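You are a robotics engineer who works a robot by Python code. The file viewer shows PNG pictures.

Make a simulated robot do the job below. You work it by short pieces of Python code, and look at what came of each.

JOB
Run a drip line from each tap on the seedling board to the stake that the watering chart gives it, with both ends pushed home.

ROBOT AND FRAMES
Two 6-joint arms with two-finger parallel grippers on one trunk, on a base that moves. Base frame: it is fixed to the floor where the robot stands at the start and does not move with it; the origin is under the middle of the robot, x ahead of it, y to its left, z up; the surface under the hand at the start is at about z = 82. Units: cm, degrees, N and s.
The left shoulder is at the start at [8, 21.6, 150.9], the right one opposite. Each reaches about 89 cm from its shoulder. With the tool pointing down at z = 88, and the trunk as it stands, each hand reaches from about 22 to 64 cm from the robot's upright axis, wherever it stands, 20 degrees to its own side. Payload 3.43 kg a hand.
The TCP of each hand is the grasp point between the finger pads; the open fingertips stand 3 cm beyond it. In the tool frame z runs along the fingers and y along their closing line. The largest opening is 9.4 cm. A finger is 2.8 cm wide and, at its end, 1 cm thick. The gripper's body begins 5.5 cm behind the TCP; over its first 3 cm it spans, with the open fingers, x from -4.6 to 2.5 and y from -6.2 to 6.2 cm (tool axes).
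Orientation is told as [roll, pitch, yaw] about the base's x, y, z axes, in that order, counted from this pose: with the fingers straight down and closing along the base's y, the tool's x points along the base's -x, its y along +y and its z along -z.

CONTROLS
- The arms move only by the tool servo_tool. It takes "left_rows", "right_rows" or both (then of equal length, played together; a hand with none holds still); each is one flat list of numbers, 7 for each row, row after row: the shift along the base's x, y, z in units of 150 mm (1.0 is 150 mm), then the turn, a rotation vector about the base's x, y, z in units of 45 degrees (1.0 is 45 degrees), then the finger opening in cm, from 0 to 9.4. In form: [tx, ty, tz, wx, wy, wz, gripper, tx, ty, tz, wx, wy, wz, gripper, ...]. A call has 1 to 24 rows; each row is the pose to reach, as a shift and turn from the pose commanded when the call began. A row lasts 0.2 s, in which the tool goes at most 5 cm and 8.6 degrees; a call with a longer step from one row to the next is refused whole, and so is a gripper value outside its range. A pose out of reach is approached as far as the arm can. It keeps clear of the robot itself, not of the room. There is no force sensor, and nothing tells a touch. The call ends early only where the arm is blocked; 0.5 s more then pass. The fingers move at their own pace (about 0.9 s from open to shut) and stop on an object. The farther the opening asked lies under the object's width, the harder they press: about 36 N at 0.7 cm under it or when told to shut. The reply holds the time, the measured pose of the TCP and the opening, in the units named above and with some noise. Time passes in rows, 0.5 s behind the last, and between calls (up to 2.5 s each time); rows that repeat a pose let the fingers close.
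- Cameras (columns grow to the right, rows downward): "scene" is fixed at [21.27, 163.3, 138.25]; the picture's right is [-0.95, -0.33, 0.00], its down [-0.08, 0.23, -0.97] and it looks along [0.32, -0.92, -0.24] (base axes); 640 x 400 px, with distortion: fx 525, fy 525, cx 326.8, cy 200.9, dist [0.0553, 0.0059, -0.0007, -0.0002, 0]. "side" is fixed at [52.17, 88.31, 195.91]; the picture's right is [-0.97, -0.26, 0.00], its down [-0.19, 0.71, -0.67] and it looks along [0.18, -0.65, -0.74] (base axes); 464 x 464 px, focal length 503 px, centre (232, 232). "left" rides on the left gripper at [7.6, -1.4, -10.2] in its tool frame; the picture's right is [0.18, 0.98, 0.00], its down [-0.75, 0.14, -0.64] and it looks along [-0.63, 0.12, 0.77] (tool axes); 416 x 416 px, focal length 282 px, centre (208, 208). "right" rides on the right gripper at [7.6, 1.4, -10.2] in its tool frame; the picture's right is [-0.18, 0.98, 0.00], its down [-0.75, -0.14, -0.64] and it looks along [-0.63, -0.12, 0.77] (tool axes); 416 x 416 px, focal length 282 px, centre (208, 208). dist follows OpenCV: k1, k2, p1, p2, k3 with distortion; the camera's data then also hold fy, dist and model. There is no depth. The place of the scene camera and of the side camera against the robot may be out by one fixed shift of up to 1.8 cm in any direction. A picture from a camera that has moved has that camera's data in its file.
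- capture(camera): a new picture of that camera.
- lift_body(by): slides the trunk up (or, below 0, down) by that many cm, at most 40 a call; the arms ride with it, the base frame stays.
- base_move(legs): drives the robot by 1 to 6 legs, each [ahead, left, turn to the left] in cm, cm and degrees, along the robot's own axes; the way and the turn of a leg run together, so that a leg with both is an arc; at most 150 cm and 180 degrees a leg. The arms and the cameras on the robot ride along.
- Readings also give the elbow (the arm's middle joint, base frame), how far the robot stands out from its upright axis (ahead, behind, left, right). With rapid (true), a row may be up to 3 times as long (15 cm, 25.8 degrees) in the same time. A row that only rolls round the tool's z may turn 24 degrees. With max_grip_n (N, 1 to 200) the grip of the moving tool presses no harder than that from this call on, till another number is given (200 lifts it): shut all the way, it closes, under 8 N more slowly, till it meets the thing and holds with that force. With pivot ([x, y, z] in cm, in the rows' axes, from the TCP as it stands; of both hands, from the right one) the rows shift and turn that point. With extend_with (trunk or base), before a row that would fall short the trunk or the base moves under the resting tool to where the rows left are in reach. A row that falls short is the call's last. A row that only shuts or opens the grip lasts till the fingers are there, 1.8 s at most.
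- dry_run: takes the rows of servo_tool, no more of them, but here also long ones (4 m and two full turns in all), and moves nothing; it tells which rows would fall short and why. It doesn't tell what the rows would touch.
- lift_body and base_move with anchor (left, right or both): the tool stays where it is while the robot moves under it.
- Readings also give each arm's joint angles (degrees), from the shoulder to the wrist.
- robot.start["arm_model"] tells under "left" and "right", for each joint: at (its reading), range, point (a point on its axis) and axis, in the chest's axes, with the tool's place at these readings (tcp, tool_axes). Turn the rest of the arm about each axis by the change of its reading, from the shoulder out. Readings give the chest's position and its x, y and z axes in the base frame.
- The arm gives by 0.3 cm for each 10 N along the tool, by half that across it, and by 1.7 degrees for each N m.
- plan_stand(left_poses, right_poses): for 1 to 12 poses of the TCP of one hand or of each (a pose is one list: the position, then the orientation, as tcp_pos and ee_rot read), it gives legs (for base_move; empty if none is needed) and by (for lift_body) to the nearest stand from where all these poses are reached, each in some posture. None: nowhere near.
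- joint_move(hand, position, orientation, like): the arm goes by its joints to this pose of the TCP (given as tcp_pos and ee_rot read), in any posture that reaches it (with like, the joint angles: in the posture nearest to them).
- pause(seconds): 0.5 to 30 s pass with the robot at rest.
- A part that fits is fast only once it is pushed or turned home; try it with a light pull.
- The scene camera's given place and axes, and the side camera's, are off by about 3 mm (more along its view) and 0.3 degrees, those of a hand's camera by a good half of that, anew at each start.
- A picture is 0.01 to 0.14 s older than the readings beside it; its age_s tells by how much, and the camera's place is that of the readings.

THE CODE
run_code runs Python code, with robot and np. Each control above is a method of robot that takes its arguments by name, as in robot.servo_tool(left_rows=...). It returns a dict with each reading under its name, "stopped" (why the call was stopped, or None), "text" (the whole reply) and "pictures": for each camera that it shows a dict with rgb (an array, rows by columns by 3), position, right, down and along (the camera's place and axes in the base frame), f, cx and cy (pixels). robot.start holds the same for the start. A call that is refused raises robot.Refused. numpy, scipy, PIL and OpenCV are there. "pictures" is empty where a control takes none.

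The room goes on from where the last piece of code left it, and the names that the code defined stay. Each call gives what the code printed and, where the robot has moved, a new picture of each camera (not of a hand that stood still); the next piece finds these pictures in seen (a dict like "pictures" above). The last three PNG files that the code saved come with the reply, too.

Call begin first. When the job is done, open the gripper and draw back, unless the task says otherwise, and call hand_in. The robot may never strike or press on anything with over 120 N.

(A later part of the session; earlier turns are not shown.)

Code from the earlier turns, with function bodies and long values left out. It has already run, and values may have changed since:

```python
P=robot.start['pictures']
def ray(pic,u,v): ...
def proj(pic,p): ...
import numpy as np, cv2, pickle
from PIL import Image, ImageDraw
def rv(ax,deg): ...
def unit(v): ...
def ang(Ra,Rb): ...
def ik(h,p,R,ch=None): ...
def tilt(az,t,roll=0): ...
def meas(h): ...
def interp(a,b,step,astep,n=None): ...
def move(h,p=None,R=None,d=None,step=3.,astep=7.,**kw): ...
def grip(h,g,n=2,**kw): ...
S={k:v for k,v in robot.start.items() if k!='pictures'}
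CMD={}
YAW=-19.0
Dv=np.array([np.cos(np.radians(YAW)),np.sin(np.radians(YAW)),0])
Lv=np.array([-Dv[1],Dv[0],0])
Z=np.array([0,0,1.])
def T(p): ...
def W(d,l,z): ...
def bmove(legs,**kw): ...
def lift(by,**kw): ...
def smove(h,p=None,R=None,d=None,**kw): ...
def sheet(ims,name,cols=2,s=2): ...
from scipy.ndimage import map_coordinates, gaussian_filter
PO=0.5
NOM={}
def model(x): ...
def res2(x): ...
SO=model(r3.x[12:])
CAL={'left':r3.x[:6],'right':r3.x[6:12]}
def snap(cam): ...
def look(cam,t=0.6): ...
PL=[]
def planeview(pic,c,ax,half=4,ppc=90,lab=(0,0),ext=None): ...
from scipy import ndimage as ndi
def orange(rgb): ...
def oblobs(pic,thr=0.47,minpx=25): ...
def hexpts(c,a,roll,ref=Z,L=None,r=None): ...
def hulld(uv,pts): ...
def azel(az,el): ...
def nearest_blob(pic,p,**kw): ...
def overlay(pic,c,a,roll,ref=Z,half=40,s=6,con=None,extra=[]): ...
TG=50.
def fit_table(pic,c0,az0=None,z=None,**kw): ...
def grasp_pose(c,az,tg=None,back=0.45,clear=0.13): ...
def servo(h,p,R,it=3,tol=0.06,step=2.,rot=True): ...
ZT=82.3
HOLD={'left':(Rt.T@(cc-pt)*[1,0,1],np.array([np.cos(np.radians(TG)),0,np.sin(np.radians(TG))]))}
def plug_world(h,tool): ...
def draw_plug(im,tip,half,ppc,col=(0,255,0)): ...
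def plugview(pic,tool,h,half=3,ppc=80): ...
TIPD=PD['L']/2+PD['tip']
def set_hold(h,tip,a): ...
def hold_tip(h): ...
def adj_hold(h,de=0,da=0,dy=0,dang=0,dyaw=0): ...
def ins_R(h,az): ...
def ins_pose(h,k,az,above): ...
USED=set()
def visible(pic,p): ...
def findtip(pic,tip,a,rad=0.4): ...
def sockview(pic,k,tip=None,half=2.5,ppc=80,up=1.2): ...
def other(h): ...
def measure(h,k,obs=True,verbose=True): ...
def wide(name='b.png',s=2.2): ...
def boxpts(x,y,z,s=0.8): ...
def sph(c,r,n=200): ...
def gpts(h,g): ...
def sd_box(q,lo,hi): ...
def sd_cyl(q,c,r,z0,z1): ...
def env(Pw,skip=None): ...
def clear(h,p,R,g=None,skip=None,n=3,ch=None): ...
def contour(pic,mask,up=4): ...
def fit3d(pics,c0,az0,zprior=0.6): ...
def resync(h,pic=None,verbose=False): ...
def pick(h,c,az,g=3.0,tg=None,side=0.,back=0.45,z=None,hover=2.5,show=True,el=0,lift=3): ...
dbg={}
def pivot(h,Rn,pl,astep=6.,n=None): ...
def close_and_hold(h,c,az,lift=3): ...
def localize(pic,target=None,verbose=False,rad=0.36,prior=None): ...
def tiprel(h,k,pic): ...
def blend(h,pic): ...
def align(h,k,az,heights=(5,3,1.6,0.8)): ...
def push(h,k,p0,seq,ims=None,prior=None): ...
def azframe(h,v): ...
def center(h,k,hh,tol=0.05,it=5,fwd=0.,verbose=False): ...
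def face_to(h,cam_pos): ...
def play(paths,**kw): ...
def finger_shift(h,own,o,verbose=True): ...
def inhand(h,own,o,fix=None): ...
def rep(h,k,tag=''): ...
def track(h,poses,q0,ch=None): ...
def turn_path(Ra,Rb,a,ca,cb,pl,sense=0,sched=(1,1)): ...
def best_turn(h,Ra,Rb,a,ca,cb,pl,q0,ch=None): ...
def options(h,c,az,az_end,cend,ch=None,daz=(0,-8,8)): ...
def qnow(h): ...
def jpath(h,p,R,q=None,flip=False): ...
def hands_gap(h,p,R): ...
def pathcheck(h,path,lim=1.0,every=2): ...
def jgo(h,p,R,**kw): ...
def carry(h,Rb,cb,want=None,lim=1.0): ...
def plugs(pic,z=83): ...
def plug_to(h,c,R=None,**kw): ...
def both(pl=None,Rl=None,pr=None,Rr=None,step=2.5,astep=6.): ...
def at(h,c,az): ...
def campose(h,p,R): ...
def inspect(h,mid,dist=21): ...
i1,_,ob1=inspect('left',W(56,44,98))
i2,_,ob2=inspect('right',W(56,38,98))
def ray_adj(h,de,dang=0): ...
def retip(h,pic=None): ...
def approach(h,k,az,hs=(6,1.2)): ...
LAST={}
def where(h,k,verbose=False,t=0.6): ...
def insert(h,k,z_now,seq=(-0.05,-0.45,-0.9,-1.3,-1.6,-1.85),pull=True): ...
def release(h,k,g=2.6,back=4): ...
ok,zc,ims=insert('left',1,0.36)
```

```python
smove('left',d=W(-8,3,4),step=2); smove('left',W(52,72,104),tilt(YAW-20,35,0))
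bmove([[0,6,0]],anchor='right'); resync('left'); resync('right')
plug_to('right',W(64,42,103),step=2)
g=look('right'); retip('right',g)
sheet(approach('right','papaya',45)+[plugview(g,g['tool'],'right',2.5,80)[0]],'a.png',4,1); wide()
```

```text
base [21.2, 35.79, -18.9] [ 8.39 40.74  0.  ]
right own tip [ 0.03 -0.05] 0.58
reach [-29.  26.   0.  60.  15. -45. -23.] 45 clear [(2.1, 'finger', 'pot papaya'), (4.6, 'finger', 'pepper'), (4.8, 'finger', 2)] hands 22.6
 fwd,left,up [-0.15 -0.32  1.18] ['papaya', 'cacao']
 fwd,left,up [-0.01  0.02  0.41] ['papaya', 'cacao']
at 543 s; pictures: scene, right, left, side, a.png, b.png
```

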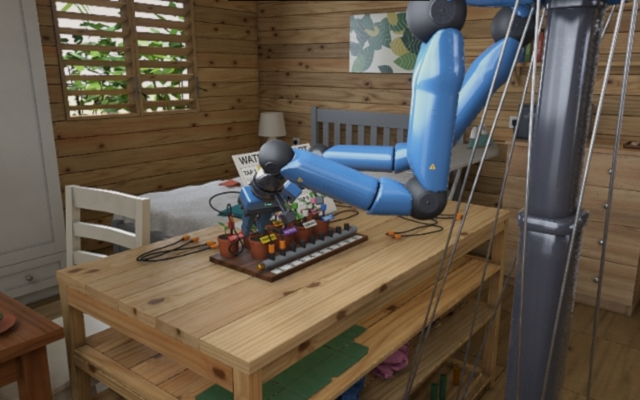

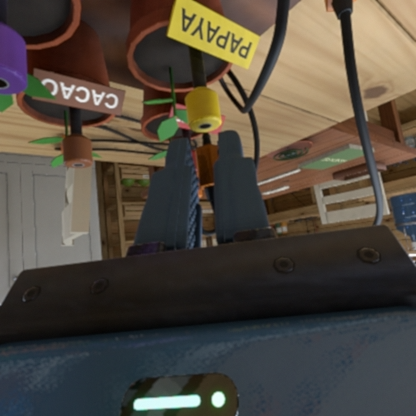

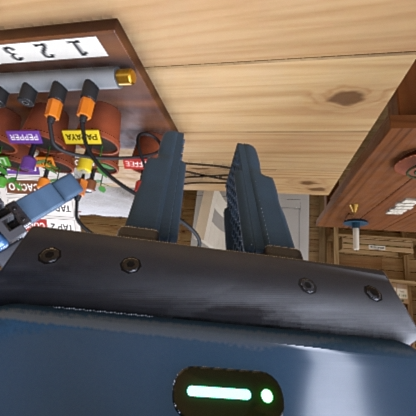

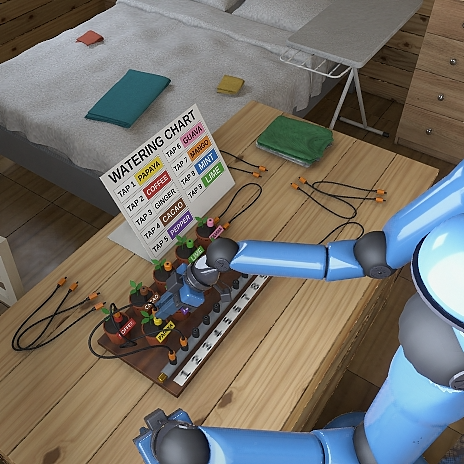

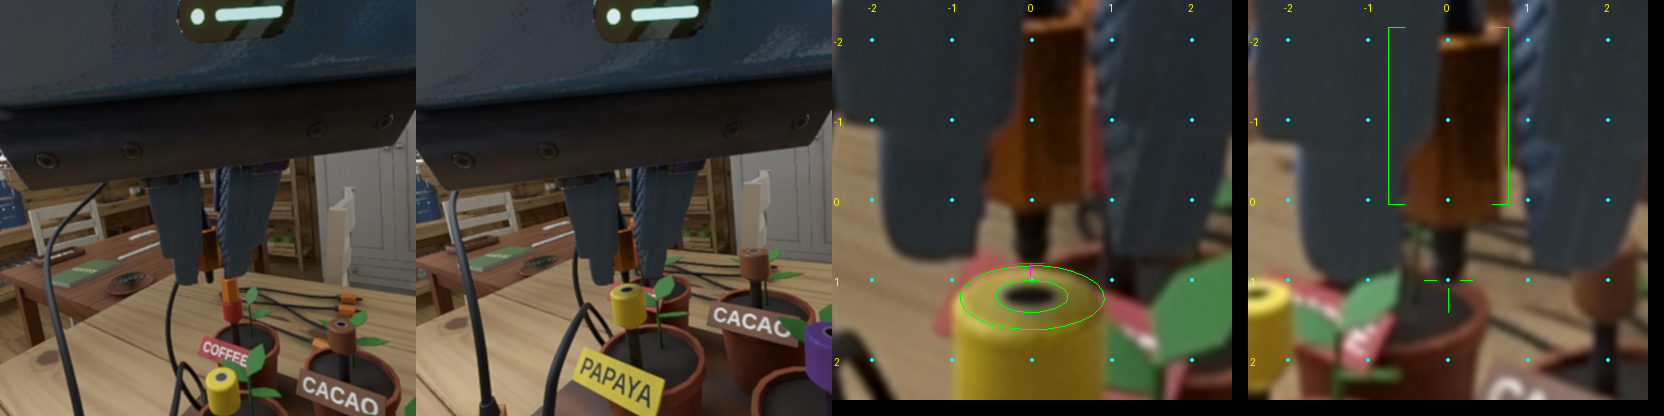

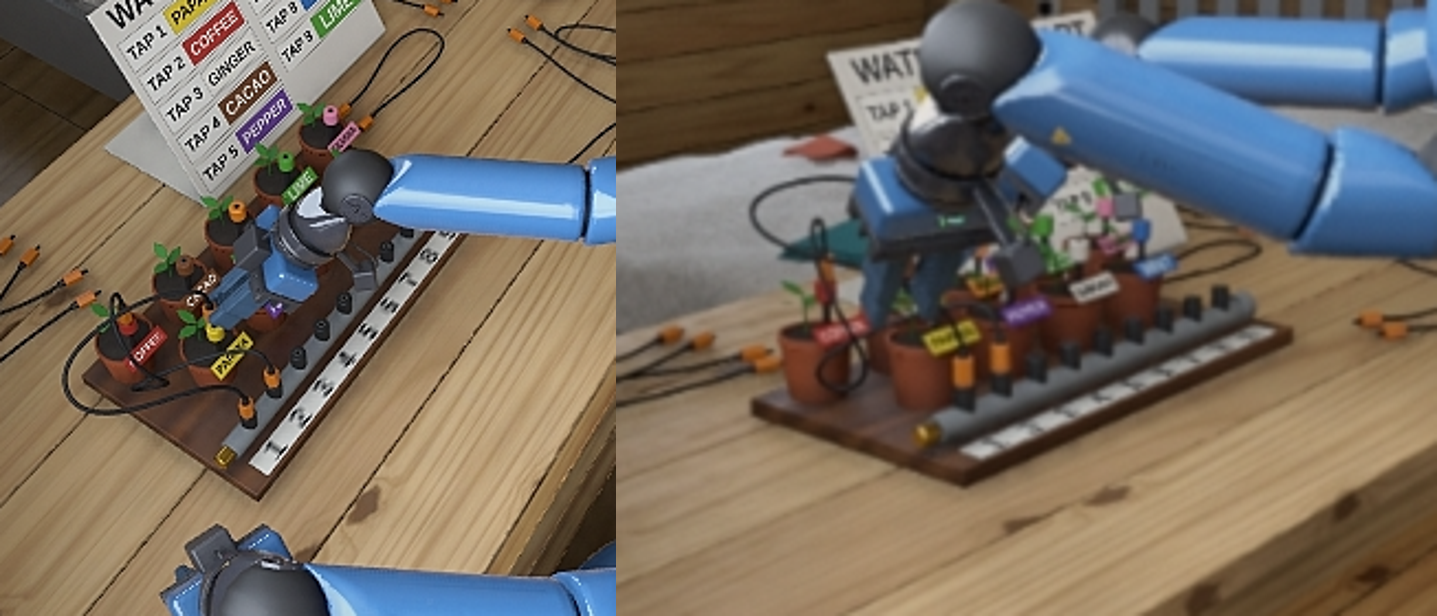

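```python
o=localize(snap('left'),'papaya',True)[0]; rel,pic,obs=where('right','papaya',True)
i0=sockview(o,'papaya',SO['papaya']+rel,ppc=56)
move('right',d=np.cross(Z,azel(YAW+45,0))*0.03)
ok,zc,ims=insert('right','papaya',0.41); print(ok)
if ok: ims.append(release('right','papaya'))
sheet([i0]+ims[-5:],'a.png',6,1)
```

```text
no holes
right shift [ 0.01 -0.12  0.08] [('papaya', np.float64(0.13), [0.0, 0.1]), ('cacao', np.float64(0.18), [-0.1, -0.2])]
-0.05 [ 0.07  0.01 -0.1 ] ['cacao'] ang 0.11 gap 1.38
-0.45 [-0.07  0.1  -0.26] ['cacao'] ang 0.4 gap 1.38
-0.9 [ 0.03  0.03 -0.45] ['cacao'] ang 0.47 gap 1.38
-1.3 [ 0.16  0.   -0.58] ['cacao'] ang 1.12 gap 1.37
-1.6 [ 0.08  0.08 -0.95] [] ang 0.9 gap 1.37
-1.85 [ 0.12  0.01 -1.02] [] ang 1.1 gap 1.37
pull [-0.02  0.08 -0.92]
True
at 557 s; pictures: scene, right, side, a.png
```

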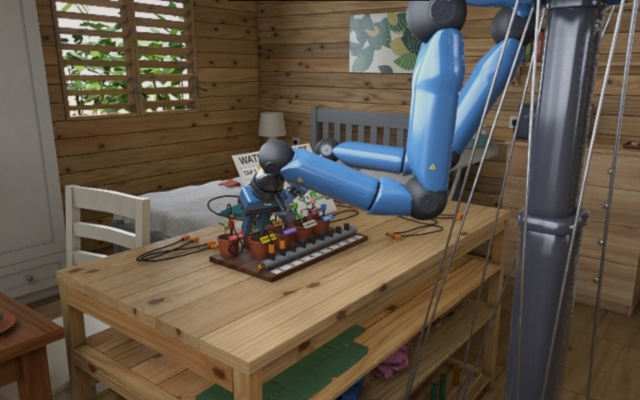

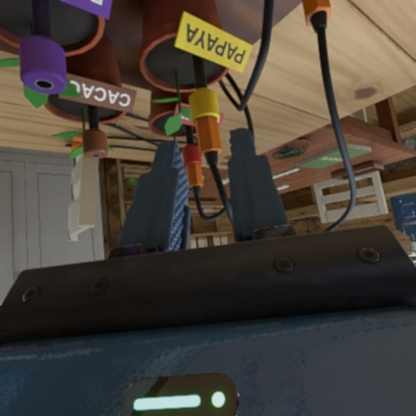

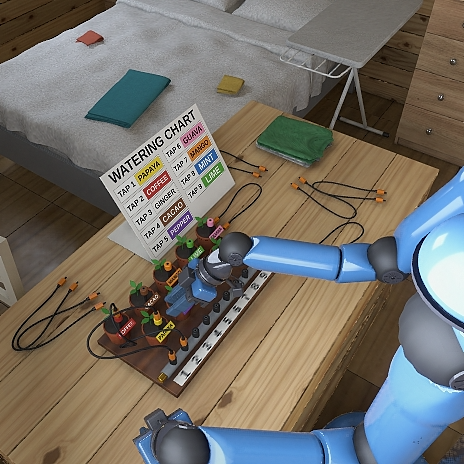

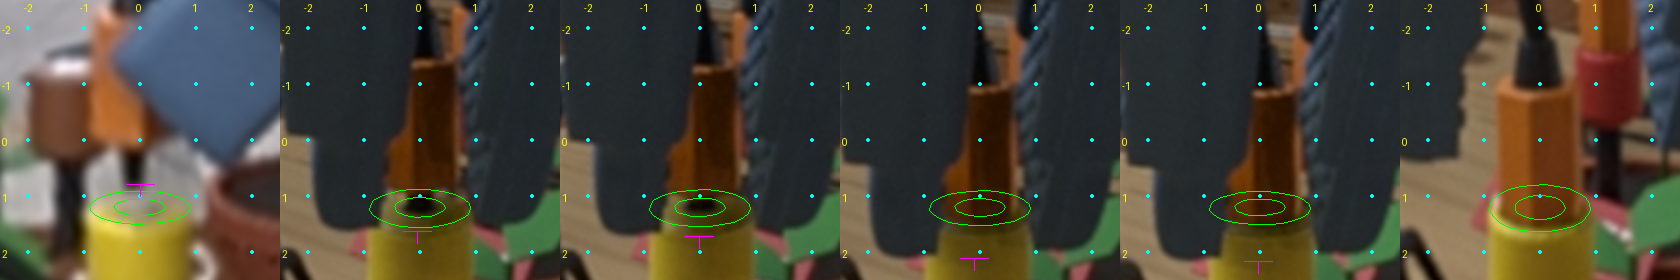

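```python
print(LAST)
smove('right',d=W(-8,-10,4),step=2); smove('right',W(54,20,102),tilt(YAW+20,20,0)); 
smove('left',W(52,62,102),tilt(YAW,25,0)); g=look('left'); localize(g,None,True,rad=0.6)
a=Image.fromarray(g['rgb']).rotate(180)
grip('right',9.4,n=1)
bmove([[0,-38,0]]); resync('left'); resync('right')
RS=[]
for p in [(56,6,102),(58,-10,103),(58,-24,103),(74,-16,106),(76,2,106)]:
    smove('right',W(*p),tilt(YAW,0 if p[0]<70 else 8,0)); RS.append(look('right')); print(plugs(RS[-1]))
def mosaic(pics,d0,d1,l0,l1,ppc=12,z=82.6):
    D,Lg=np.meshgrid(np.arange(d1,d0,-1/ppc),np.arange(l1,l0,-1/ppc),indexing='ij'); Pw=D[...,None]*Dv+Lg[...,None]*Lv+Z*z; out=np.zeros(D.shape+(3,)); best=np.full(D.shape,1e9)
    for pic in pics:
        q=Pw.reshape(-1,3); uv=proj(pic,q).reshape(D.shape+(2,)); u,v=uv[...,0],uv[...,1]; dist=np.linalg.norm(q-pic['position'],axis=1).reshape(D.shape)
        H,Wd=pic['rgb'].shape[:2]; ok=(u>1)&(u<Wd-1)&(v>1)&(v<H-1)&(((q-pic['position'])@pic['along']).reshape(D.shape)>0)
        if pic.get('cam') in ('left','right'):
            um=u if pic['cam']=='left' else 416-u
            ok&=(v<224+(um-30)*0.11)&~((um<122)&(v>115)&(um>75-(v-140)*0.85))&~((um>278)&(v>150)&(um<320+(v-150)*0.7))
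        else: dist=dist+100
        sel=ok&(dist<best); best[sel]=dist[sel]
        for k in range(3): out[...,k][sel]=map_coordinates(pic['rgb'][...,k].astype(float),[v[sel]-PO,u[sel]-PO],order=1)
    im=Image.fromarray(out.astype(np.uint8)); dr=ImageDraw.Draw(im)
    for d in range(int(np.ceil(d0/5))*5,int(d1),5):
        dr.text((2,(d1-d)*ppc-5),str(d),fill=(255,255,0))
        for l in range(int(np.ceil(l0/5))*5,int(l1),5): x,y=(l1-l)*ppc,(d1-d)*ppc; dr.ellipse([x-1,y-1,x+1,y+1],fill=(0,255,255))
    for l in range(int(np.ceil(l0/5))*5,int(l1),5): dr.text(((l1-l)*ppc-6,2),str(l),fill=(255,255,0))
    return im
mosaic(RS+[P['side']],36,112,-42,24).save('a.png'); a.save('b.png')
```

```text
{'left': array([-0.04, -0.04, -0.01]), 'right': array([-0.01, -0.08,  0.01])}
left shift [0.02 0.03 0.01] [(3, np.float64(0.13), [0.0, 0.0])]
base [8.74, 0.15, -19.8] [8.21 2.99 0.  ]
[([52.9, 9.8, 83.0], 331), ([56.6, 8.2, 83.0], 315)]
[([57.3, 7.9, 83.0], 135), ([72.3, -20.0, 83.0], 140), ([73.1, -16.0, 83.0], 121)]
[([72.0, -20.1, 83.0], 135), ([72.7, -16.2, 83.0], 138)]
[([72.2, -19.9, 83.0], 387), ([72.9, -16.3, 83.0], 195), ([86.6, -13.6, 83.0], 147), ([86.6, -17.5, 83.0], 137)]
[([72.9, -15.8, 83.0], 432), ([83.3, 21.8, 83.0], 436), ([81.7, 12.2, 83.0], 262), ([85.6, 12.0, 83.0], 234), ([86.5, -13.4, 83.0], 147), ([86.5, -17.4, 83.0], 178)]
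at 581 s; pictures: scene, right, left, side, a.png, b.png
```

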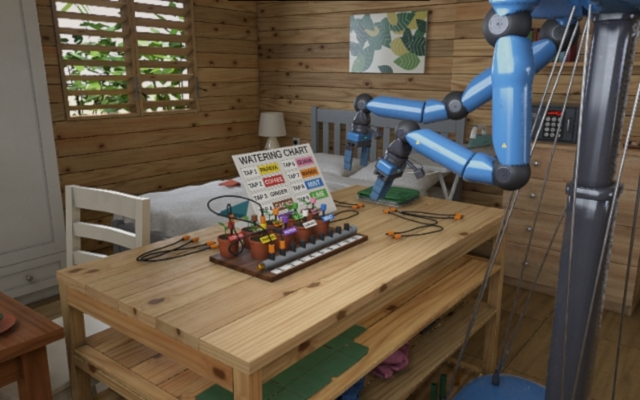

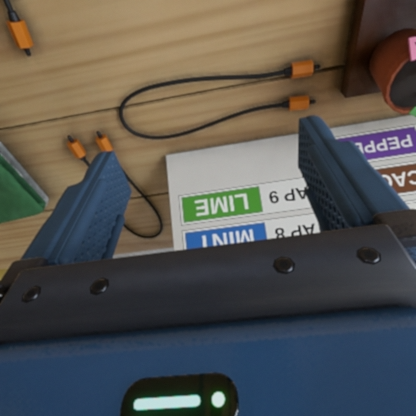

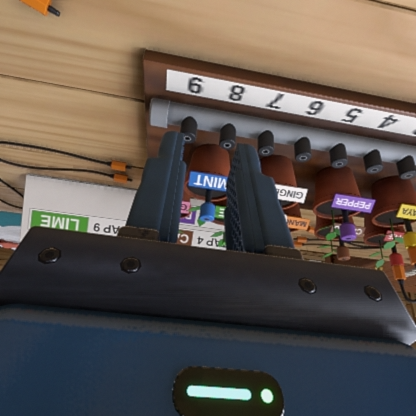

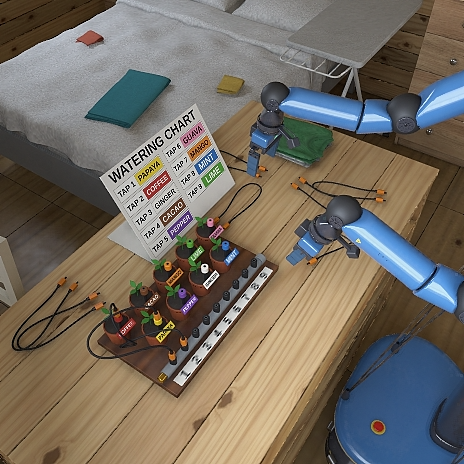

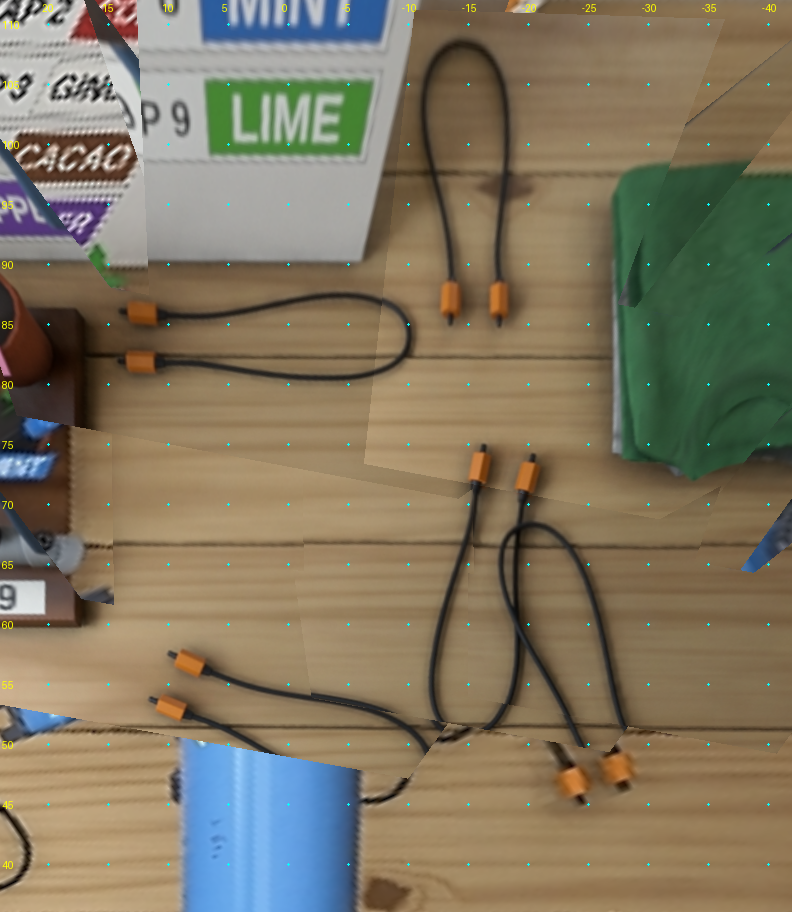

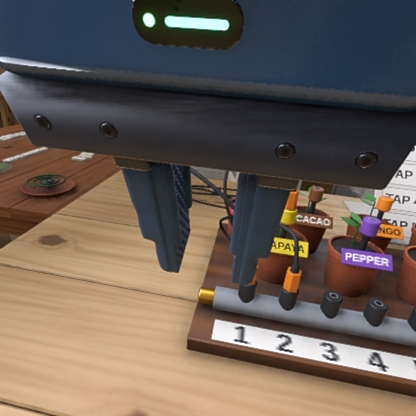

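```python
smove('left',W(54,36,102),tilt(YAW,20,0))
c,az,ro,cn=fit_table(RS[0],W(52.9,9.8,83),YAW+65); print(T(c),az-YAW)
cB,azB,_,_=fit_table(RS[0],W(56.6,8.2,83),YAW+65); print(T(cB),azB-YAW)
options('right',c,az,45,W(55,-16,96),daz=(0,))
p,R=grasp_pose(c,az); grip('right',3.4,n=1); smove('right',W(58,2,102),tilt(YAW,0,0)); jgo('right',p+Z*10,R)
ims=pick('right',c,az,show=False)
smove('right',d=W(-1,-3,8),step=2)
print(carry('right',ins_R('right',45),W(55,-16,96)))
plug_to('right',W(52,-19,93),step=2)
smove('left',W(54,14,98),tilt(YAW,3,0)); grip('left',6,n=1); g=resync('left'); print(plugs(g))
sheet(ims+[Image.fromarray(g['rgb']).rotate(180).resize((300,300))],'a.png',5,1)
```

```text
[52.92  9.75 83.  ] 67.72982625462967
[56.62  8.18 83.  ] 65.42370819341048
right daz 0 [-22.   0.   0.  71.  52. -44. 104.] m 56 47.6 [(9.9, 157, (1, 2)), (6.3, 157, (1, 1))]
right daz 0 [ -22.    0.    0.   71. -128.   44.  -76.] m 36 23.3 []
right path: clear (12.8, 'finger', 'board') hands 18.5 tip z min 92.3
hover fit [52.76 10.12 83.  ] 156.2
Traceback (most recent call last):
  File "code66", line 7, in <module>
    ims=pick('right',c,az,show=False)
  File "code34", line 12, in pick
    if np.linalg.norm(c1[:2]-c[:2])>1.2 or abs(wrap(az1-az))>20: sheet([pic],'a.png',1,1.5); raise Exception('plug not where expected')
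                                                                                             ^^^^^^^^^^^^^^^^^^^^^^^^^^^^^^^^^^^^^^^^^^
Exception: plug not where expected
at 592 s; pictures: scene, right, left, side, a.png
```

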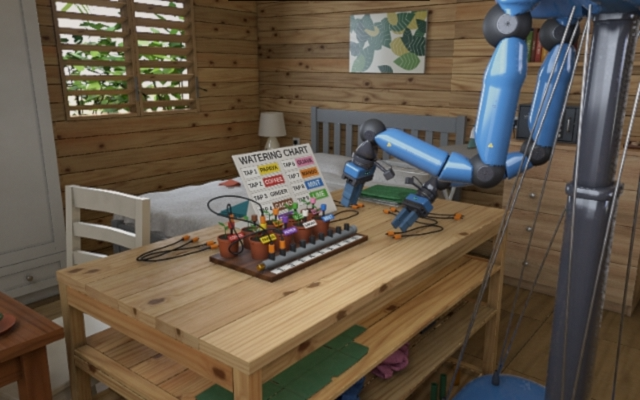

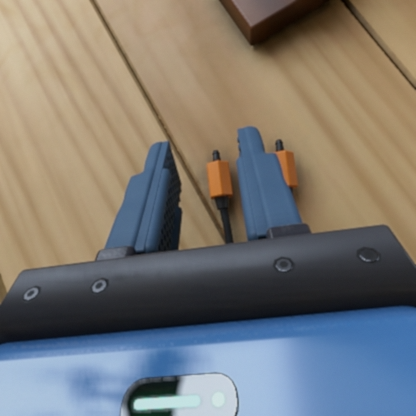

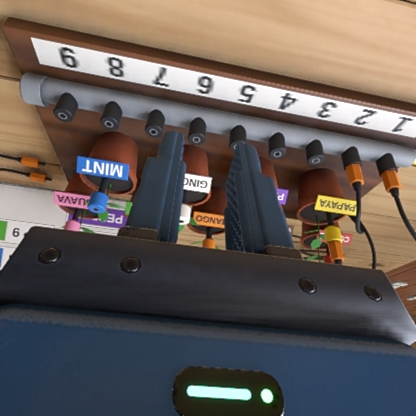

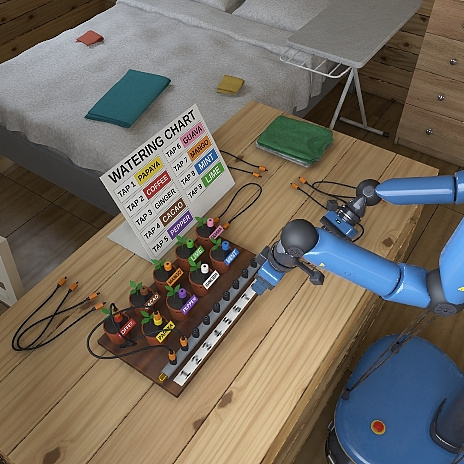

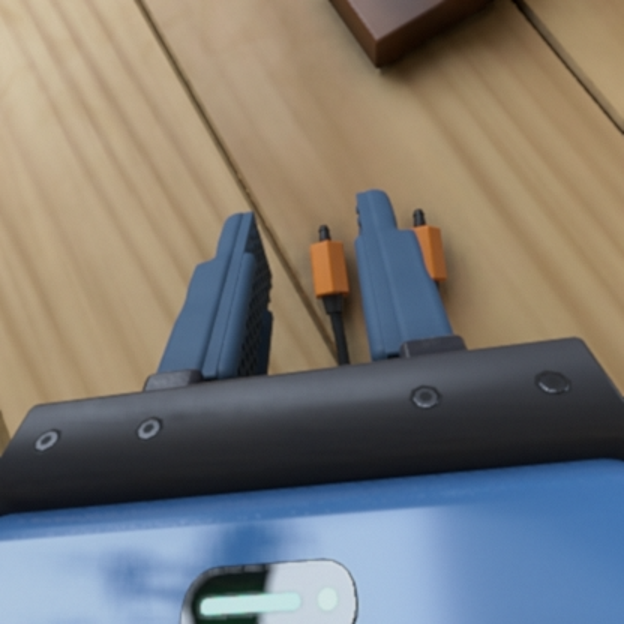

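```python
def omap(rgb):
    f=rgb.astype(float); return (f[...,0]-f[...,1])/(f[...,0]+f[...,1]+20)
def oblobs(pic,thr=0.17,minpx=25):
    f=pic['rgb'].astype(float); m=(omap(f)>thr)&(f[...,2]<0.47*f[...,0])&(f[...,0]>80)&(f[...,1]>0.36*f[...,0])
    m=ndi.binary_opening(m); lab,n=ndi.label(m); out=[]
    for i in range(1,n+1):
        yy,xx=np.nonzero(lab==i)
        if len(yy)>=minpx: out.append((xx.mean()+PO,yy.mean()+PO,len(yy),lab==i))
    return out
def contour(pic,mask,up=4):
    f=pic['rgb'].astype(float); o=np.minimum((f[...,0]-1.2*f[...,1])/(f[...,0]*0.5+60),0.3)
    er=ndi.binary_erosion(mask); inside=np.median(o[er if er.any() else mask]); lev=inside*0.58
    yy,xx=np.nonzero(mask); y0,y1,x0,x1=max(yy.min()-5,0),yy.max()+6,max(xx.min()-5,0),xx.max()+6
    oo=np.where(ndi.binary_dilation(mask,iterations=2),o,0)[y0:y1,x0:x1]
    big=cv2.resize(oo,None,fx=up,fy=up,interpolation=cv2.INTER_LINEAR)
    cs,_=cv2.findContours((big>lev).astype(np.uint8),cv2.RETR_EXTERNAL,cv2.CHAIN_APPROX_NONE)
    c=max(cs,key=len)[::2,0,:].astype(float)
    return (c+0.5)/up+[x0,y0]
ims=[]
for pic,c0,a0 in [(dbg['hover'],c,az),(RS[0],c,az),(RS[0],cB,azB),(dbg['g0'],W(53.84,30.93,83),YAW+79),(PL[1],W(52.13,47.46,83),-113)]:
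    r_=fit_table(pic,c0,a0); print(T(r_[0]),r_[1]-YAW); ims.append(overlay(pic,r_[0],azel(r_[1],0),r_[2],con=r_[3],half=30,s=5))
sheet(ims,'a.png',5,1)
```

```text
[53.11  9.78 83.  ] 68.60171285763343
[53.   9.7 83. ] 67.73993693390238
[56.64  8.18 83.  ] 65.3918267080349
[53.74 30.88 83.  ] 78.68329483362854
[52.11 47.45 83.  ] -94.55550694632805
at 592 s; pictures: a.png
```

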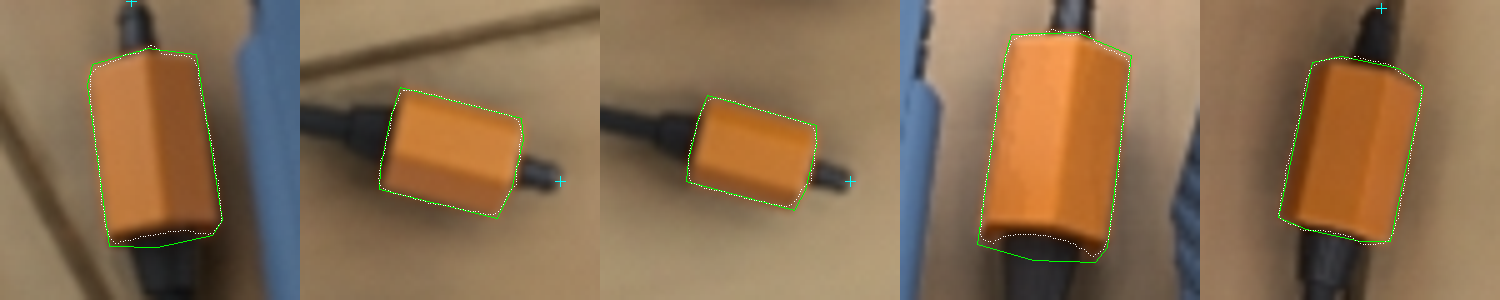

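```python
def grasp_pose(c,az,tg=None,back=0.42,clear=0.06):
    R=tilt(az,tg or TG,180); corner=np.r_[c[:2],ZT+clear]-azel(az,0)*back
    return corner-R@np.array([-1.4,0,3.0]),R
ims=pick('right',c,az,show=False,back=0.42)
smove('right',d=W(-1,-3,8),step=2)
print(carry('right',ins_R('right',45),W(55,-16,96)))
plug_to('right',W(52,-19,93),step=2)
smove('left',W(54,14,98),tilt(YAW,3,0)); grip('left',6,n=1); g=resync('left'); print(plugs(g))
sheet(ims+[Image.fromarray(g['rgb']).rotate(180).resize((300,300))],'a.png',5,1)
```

```text
hover fit [52.95  9.73 83.  ] 68.4
clear [(3.1, 'body', 'table'), (7.2, 'wrist', 'table'), (8.3, 'finger', 'board')]
down err [-0.04  0.17  0.07] 0.02 0.4
gap 1.44 1.44 tip found [-0.1  0. ] 0.61
hold (array([-0.74,  0.1 ,  2.77]), array([0.64, 0.  , 0.77]))
[(10.7, 157, (1, 2)), (6.2, 157, (1, 1)), (1.2, 157, (2, 1))]
right path: clear (14.5, 'body', 'table') hands 19.2 tip z min 93.4
157
[([57.9, 1.9, 83.0], 548), ([60.1, 20.7, 83.0], 32), ([71.3, 19.0, 83.0], 99), ([73.9, 18.8, 83.0], 197), ([74.6, 40.2, 83.0], 124), ([76.4, 50.7, 83.0], 40), ([80.0, 52.1, 83.0], 35)]
at 621 s; pictures: scene, right, left, side, a.png
```

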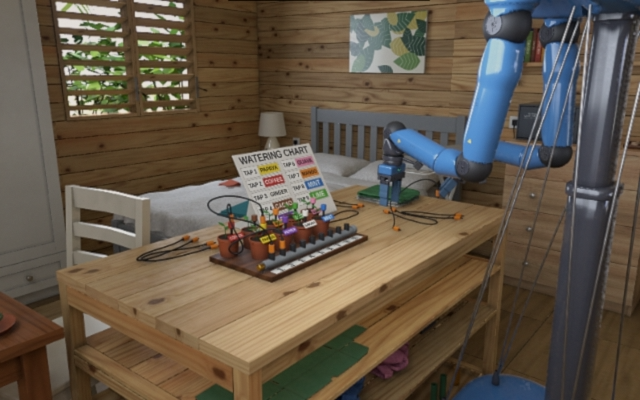

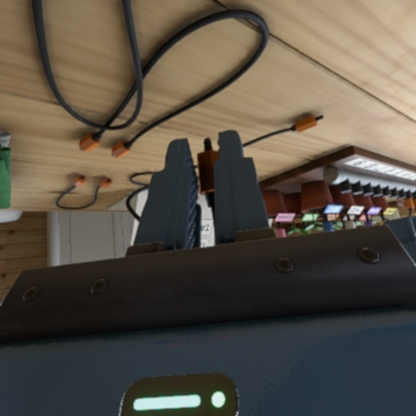

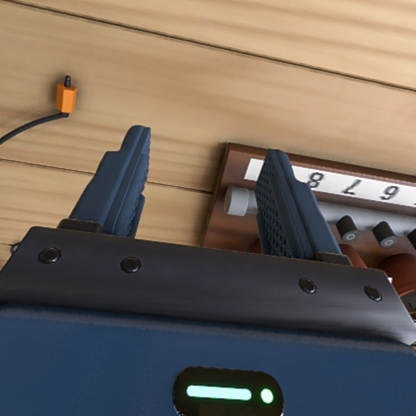

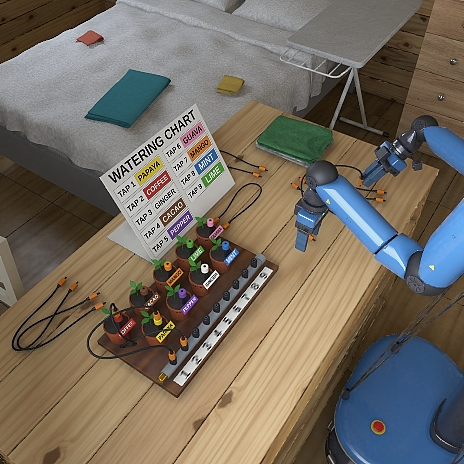

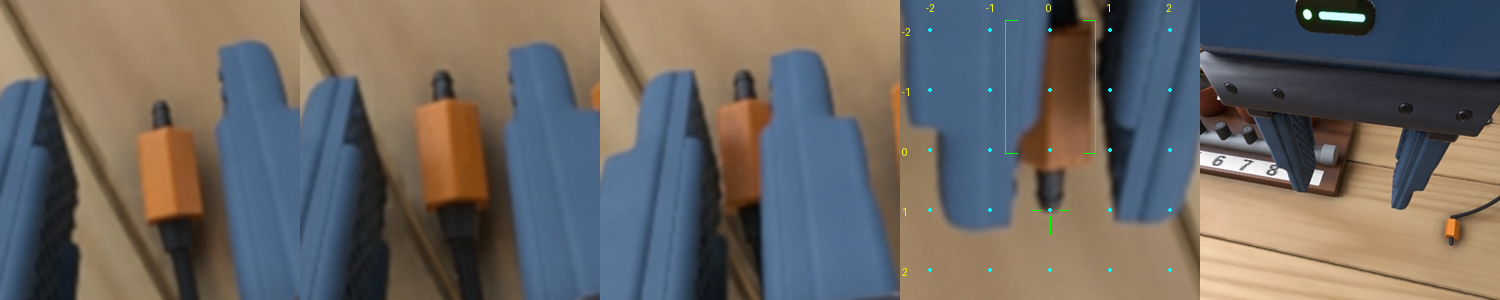

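```python
bmove([[0,-18,0]]); resync('left'); resync('right')
g=look('left'); print(plugs(g))
sheet([g,snap('right')],'a.png',2,1)
```

```text
base [2.58, -16.77, -19.9] [  7.9  -15.02   0.  ]
resync left [-0.13 -0.32 -0.09] 0.23
[([56.2, -10.5, 83.0], 467), ([59.9, 18.9, 83.0], 86), ([72.0, -19.7, 83.0], 226), ([71.4, 19.3, 83.0], 42), ([76.1, 32.0, 83.0], 73)]
at 625 s; pictures: scene, right, left, side, a.png
```

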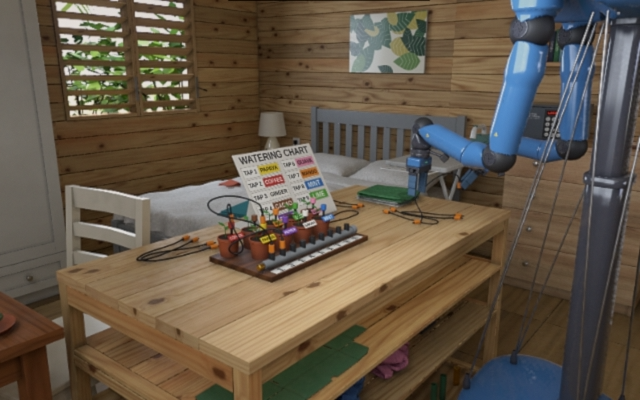

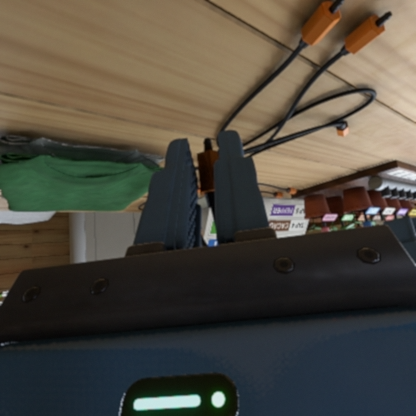

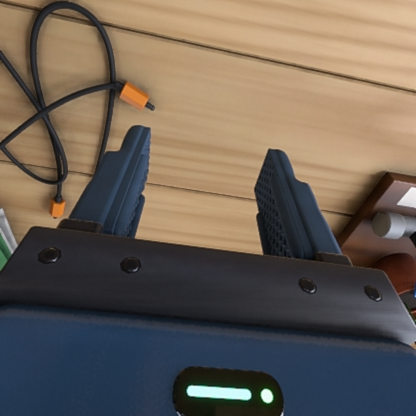

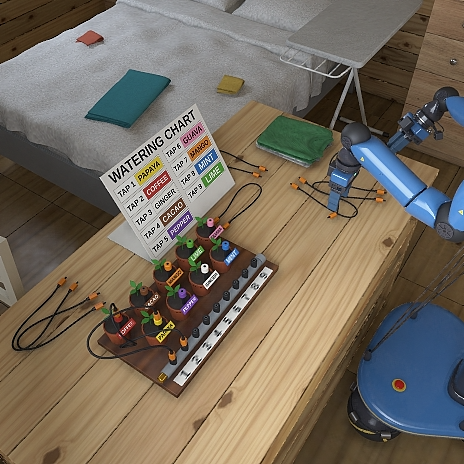

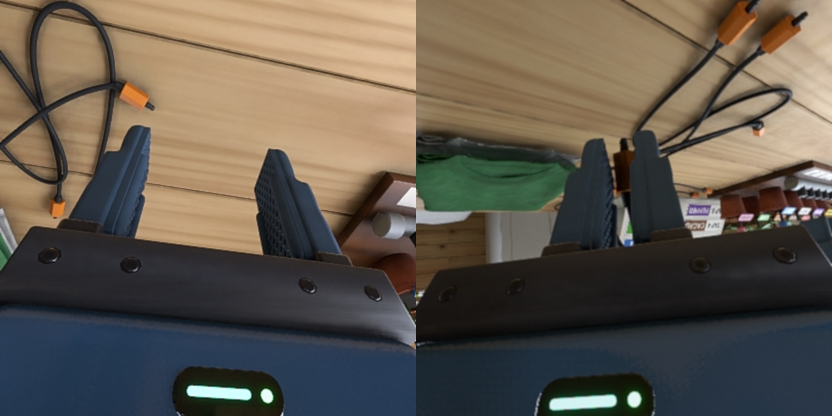

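```python
bmove([[0,-7,0]],anchor='right'); resync('left'); resync('right')
g=look('left'); c,az,ro,cn=fit_table(g,W(56.2,-10.5,83),YAW+62); print(T(c),az-YAW)
options('left',c,az,0,W(56,0,98),daz=(0,))
p,R=grasp_pose(c,az); print(hands_gap('left',p,R),clear('left',p,R,3))
grip('left',3.4,n=1); jgo('left',p+Z*8,R); g=resync('left')
smove('left',p+Z*3,R,step=1.5); g2=look('left'); print(plugs(g2))
sheet([g,g2],'a.png',2,1.3)
```

```text
base [0.36, -23.39, -20.1] [  7.96 -22.     0.  ]
[ 56.27 -10.72  83.  ] 63.650762367982594
left daz 0 [-38.  17.   0.  48. 131.  83. 117.] m 32 15.0 []
left daz 0 [-38.  17.   0.  48. -49. -83. -63.] m 32 15.0 [(6.6, 116, (1, 2)), (2.5, 116, (1, 1))]
5.537678087078385 [(3.1, 'body', 'table'), (7.2, 'wrist', 'table'), (11.3, 'arm', 'table')]
left path: clear (11.1, 'body', 'table') hands 6.9 tip z min 90.1
[([56.6, -10.5, 83.0], 712), ([72.0, -15.1, 83.0], 36)]
at 637 s; pictures: scene, left, side, a.png
```

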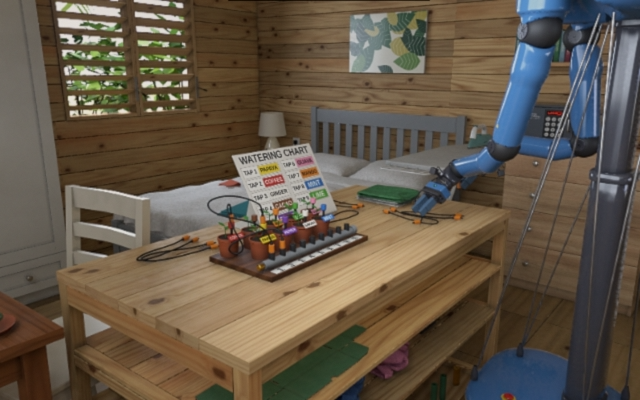

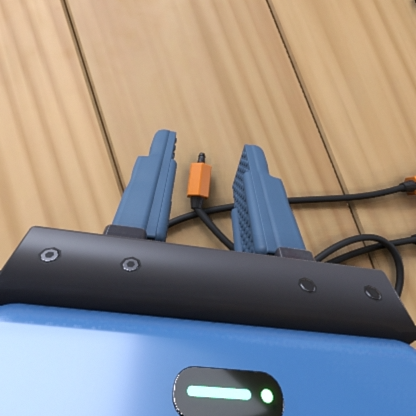

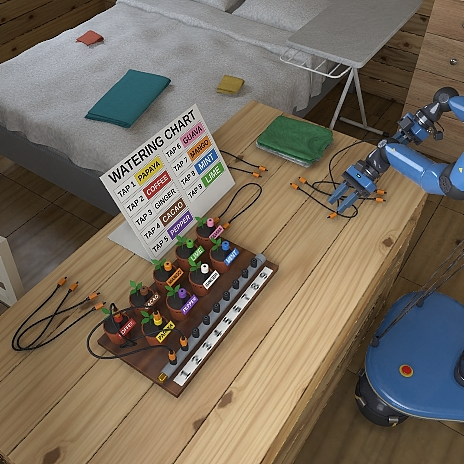

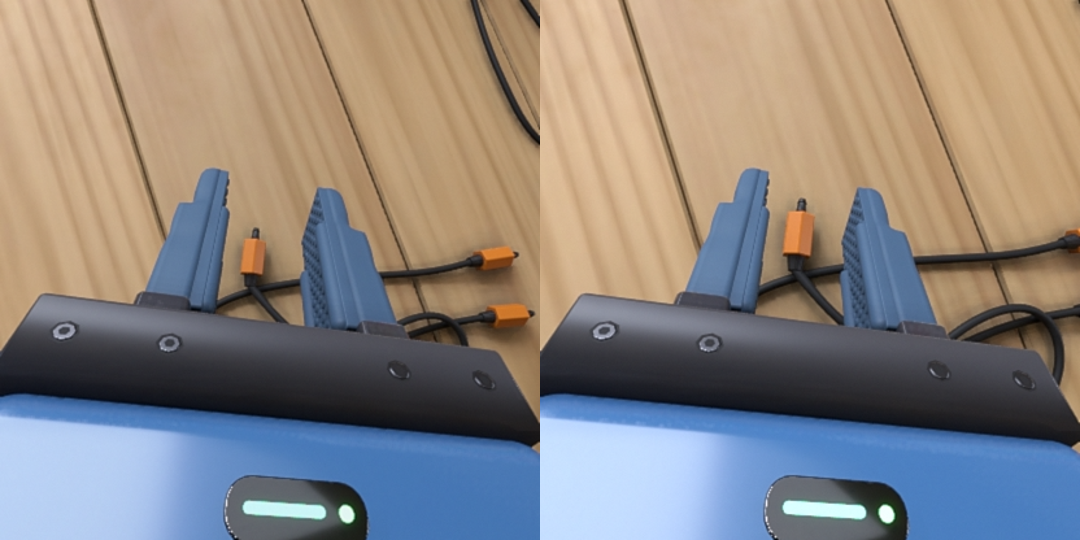

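```python
c,az,ro,cn=fit_table(g2,c,az)
ims=pick('left',c,az,show=False,back=0.42)
smove('left',d=W(1,3,6),step=2)
plug_to('right',W(54,-37,98),step=2)
print(carry('left',ins_R('left',0),W(56,-4,98)))
for h in ('left','right'): adj_hold(h,dang=-2.5)
both(*at('left',W(55,-10,100),-20),*at('right',W(56,-34,100),35))
sheet(ims+[Image.fromarray(snap('side')['rgb']).crop((270,90,464,284)).resize((300,300))],'b.png',5,1)
bmove([[0,0,1],[0.5,58,0]]); resync('left'); resync('right')
i1,_,ob1=inspect('left',W(53,43,97)); i2,_,ob2=inspect('right',W(53,37,97))
sheet([i1,i2],'a.png',2,1)
```

```text
hover fit [ 56.49 -10.61  83.  ] 65.7
clear [(3.1, 'body', 'table'), (7.2, 'wrist', 'table'), (11.3, 'arm', 'table')]
down err [0.1  0.11 0.17] 0.18 0.2
gap 1.45 1.45 tip found [ 0.03 -0.22] 0.71
hold (array([-0.72, -0.02,  2.78]), array([0.65, 0.  , 0.76]))
[(10.8, 114, (1, 2)), (5.7, 114, (1, 1)), (1.7, 114, (2, 1))]
left path: clear (12.7, 'body', 'table') hands 9.3 tip z min 91.5
114
base [19.52, 31.11, -19.1] [ 8.33 35.77  0.  ]
obs tip [-0.5 -0.1] 0.61 e in tool [-0.73  0.    0.68]
finger edges: end -0.03 +x side -0.01
finger shift along e,a -0.01 -0.03
obs tip [0.5 0.4] 0.32 e in tool [ 0.74 -0.   -0.67]
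finger edges: end 0.01 +x side 0.09
finger shift along e,a -0.06 0.07
at 673 s; pictures: scene, right, left, side, b.png, a.png
```

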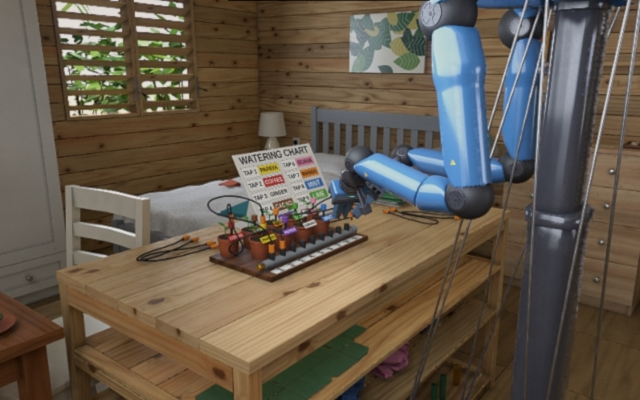

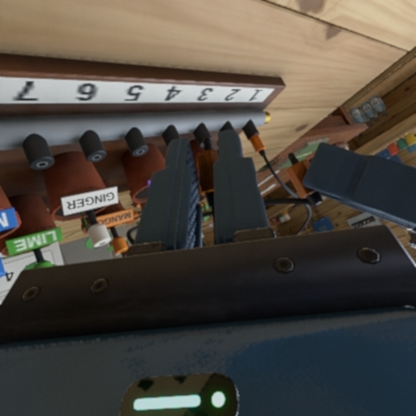

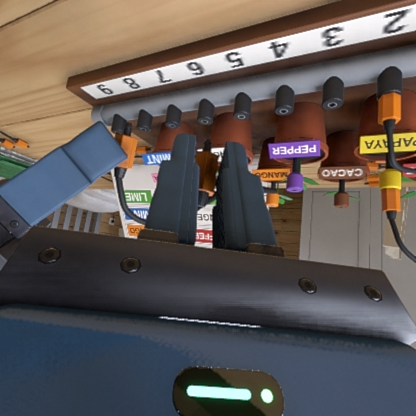

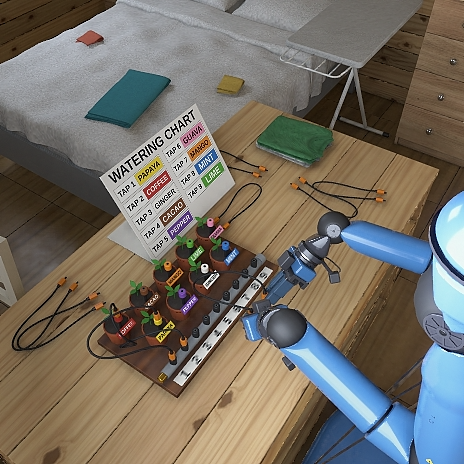

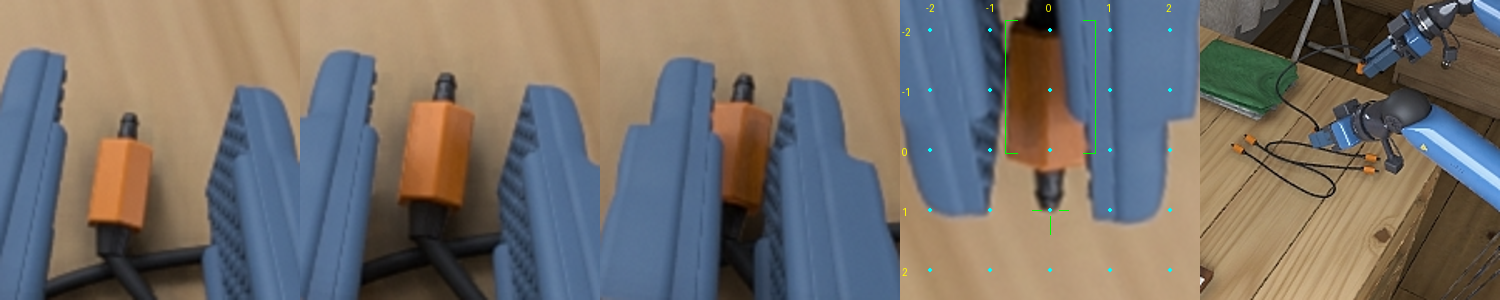

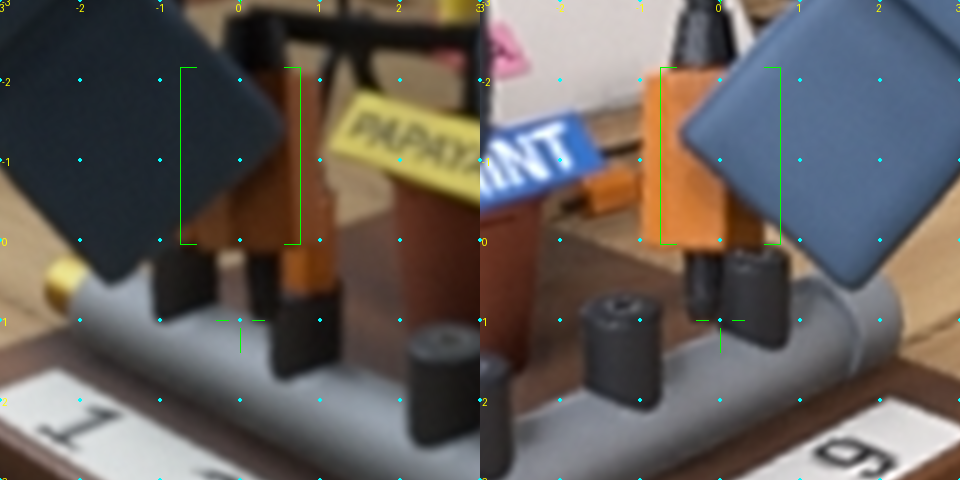

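```python
ray_adj('left',0.25,2); ray_adj('right',0.12,0)
both(*at('left',W(56,45,99),0),*at('right',W(55,22,99),45))
retip('left'); retip('right')
sheet(approach('left',4,0),'a.png',3,1)
```

```text
left hold (array([-0.85, -0.  ,  3.04]), array([0.65, 0.  , 0.76]))
right hold (array([-0.87,  0.09,  2.94]), array([0.67, 0.  , 0.74]))
left own tip [0.   0.05] 0.86
right own tip [ 0.03 -0.2 ] 1.04
reach [-20.   0.   0.  84. -18. -46.  29.] 63 clear [(1.4, 'finger', 'pipe'), (2.0, 'finger', 3), (2.0, 'finger', 5)] hands 17.7
 fwd,left,up [ 0.05 -0.    0.95] [3, 4, 5, 6]
 fwd,left,up [0.02 0.07 0.35] [3, 4, 5, 6]
 fwd,left,up [ 0.06 -0.07  0.34] [3, 4, 5, 6]
 fwd,left,up [-0.01  0.    0.41] [3, 4, 5, 6]
at 685 s; pictures: scene, right, left, side, a.png
```

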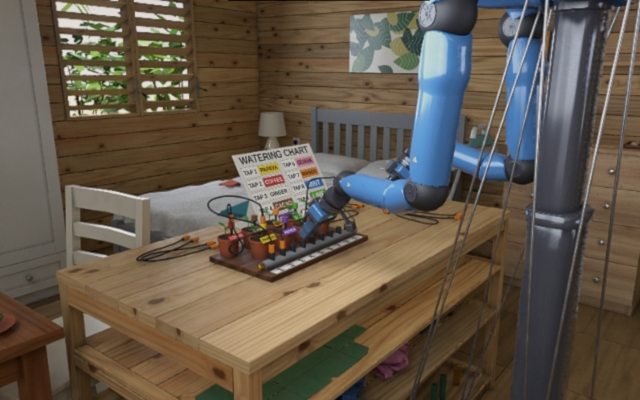

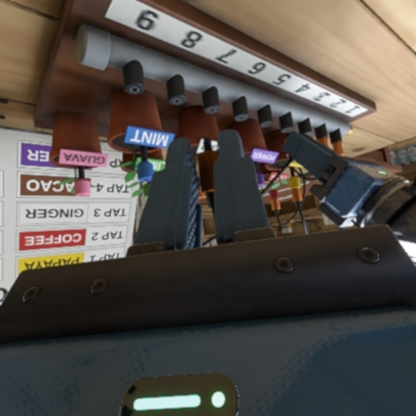

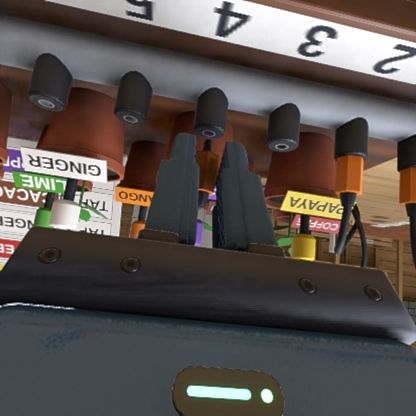

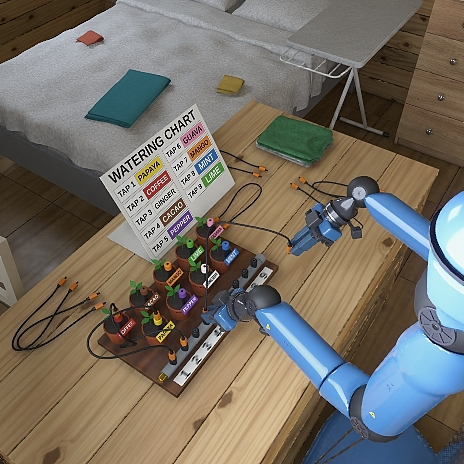

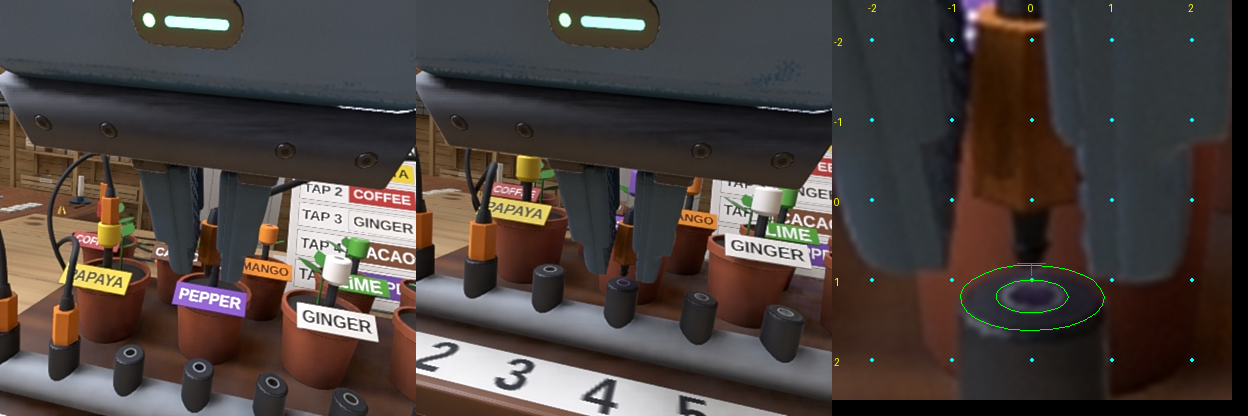

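```python
ok,zc,ims=insert('left',4,0.41); print(ok)
assert ok
ims.append(release('left',4)); sheet(ims[-6:],'a.png',6,1)
smove('left',d=W(-8,3,4),step=2); smove('left',W(54,68,100),tilt(YAW-20,40,0))
plug_to('right',W(58,27,101),step=2)
bmove([[0,8,0]],anchor='right'); lift(-6,anchor='both'); resync('left'); resync('right')
plug_to('right',W(68,34,104),step=2); g1=look('right'); plug_to('right',W(77,45,104),step=2); g2=look('right')
sheet([Image.fromarray(x['rgb']).rotate(180) for x in (g1,g2)],'c.png',2,1); wide()
```

```text
-0.05 [ 0.02 -0.11  0.06] [3, 5, 6] ang 0.36 gap 1.45
-0.45 [ 0.01 -0.05 -0.2 ] [3, 5, 6] ang 0.39 gap 1.45
-0.9 [-0.   -0.05 -0.42] [3, 5, 6] ang 0.77 gap 1.45
-1.3 [ 0.02 -0.04 -0.55] [3, 5, 6] ang 0.99 gap 1.45
-1.6 [ 0.01 -0.04 -0.96] [3, 5, 6] ang 0.77 gap 1.45
-1.85 [ 0.03 -0.04 -0.96] [3, 5, 6] ang 1.06 gap 1.45
pull [-0.01 -0.03 -0.9 ]
True
base [22.59, 39.02, -19.3] [ 8.66 44.25  0.  ]
at 714 s; pictures: scene, right, left, side, a.png, c.png, b.png
```

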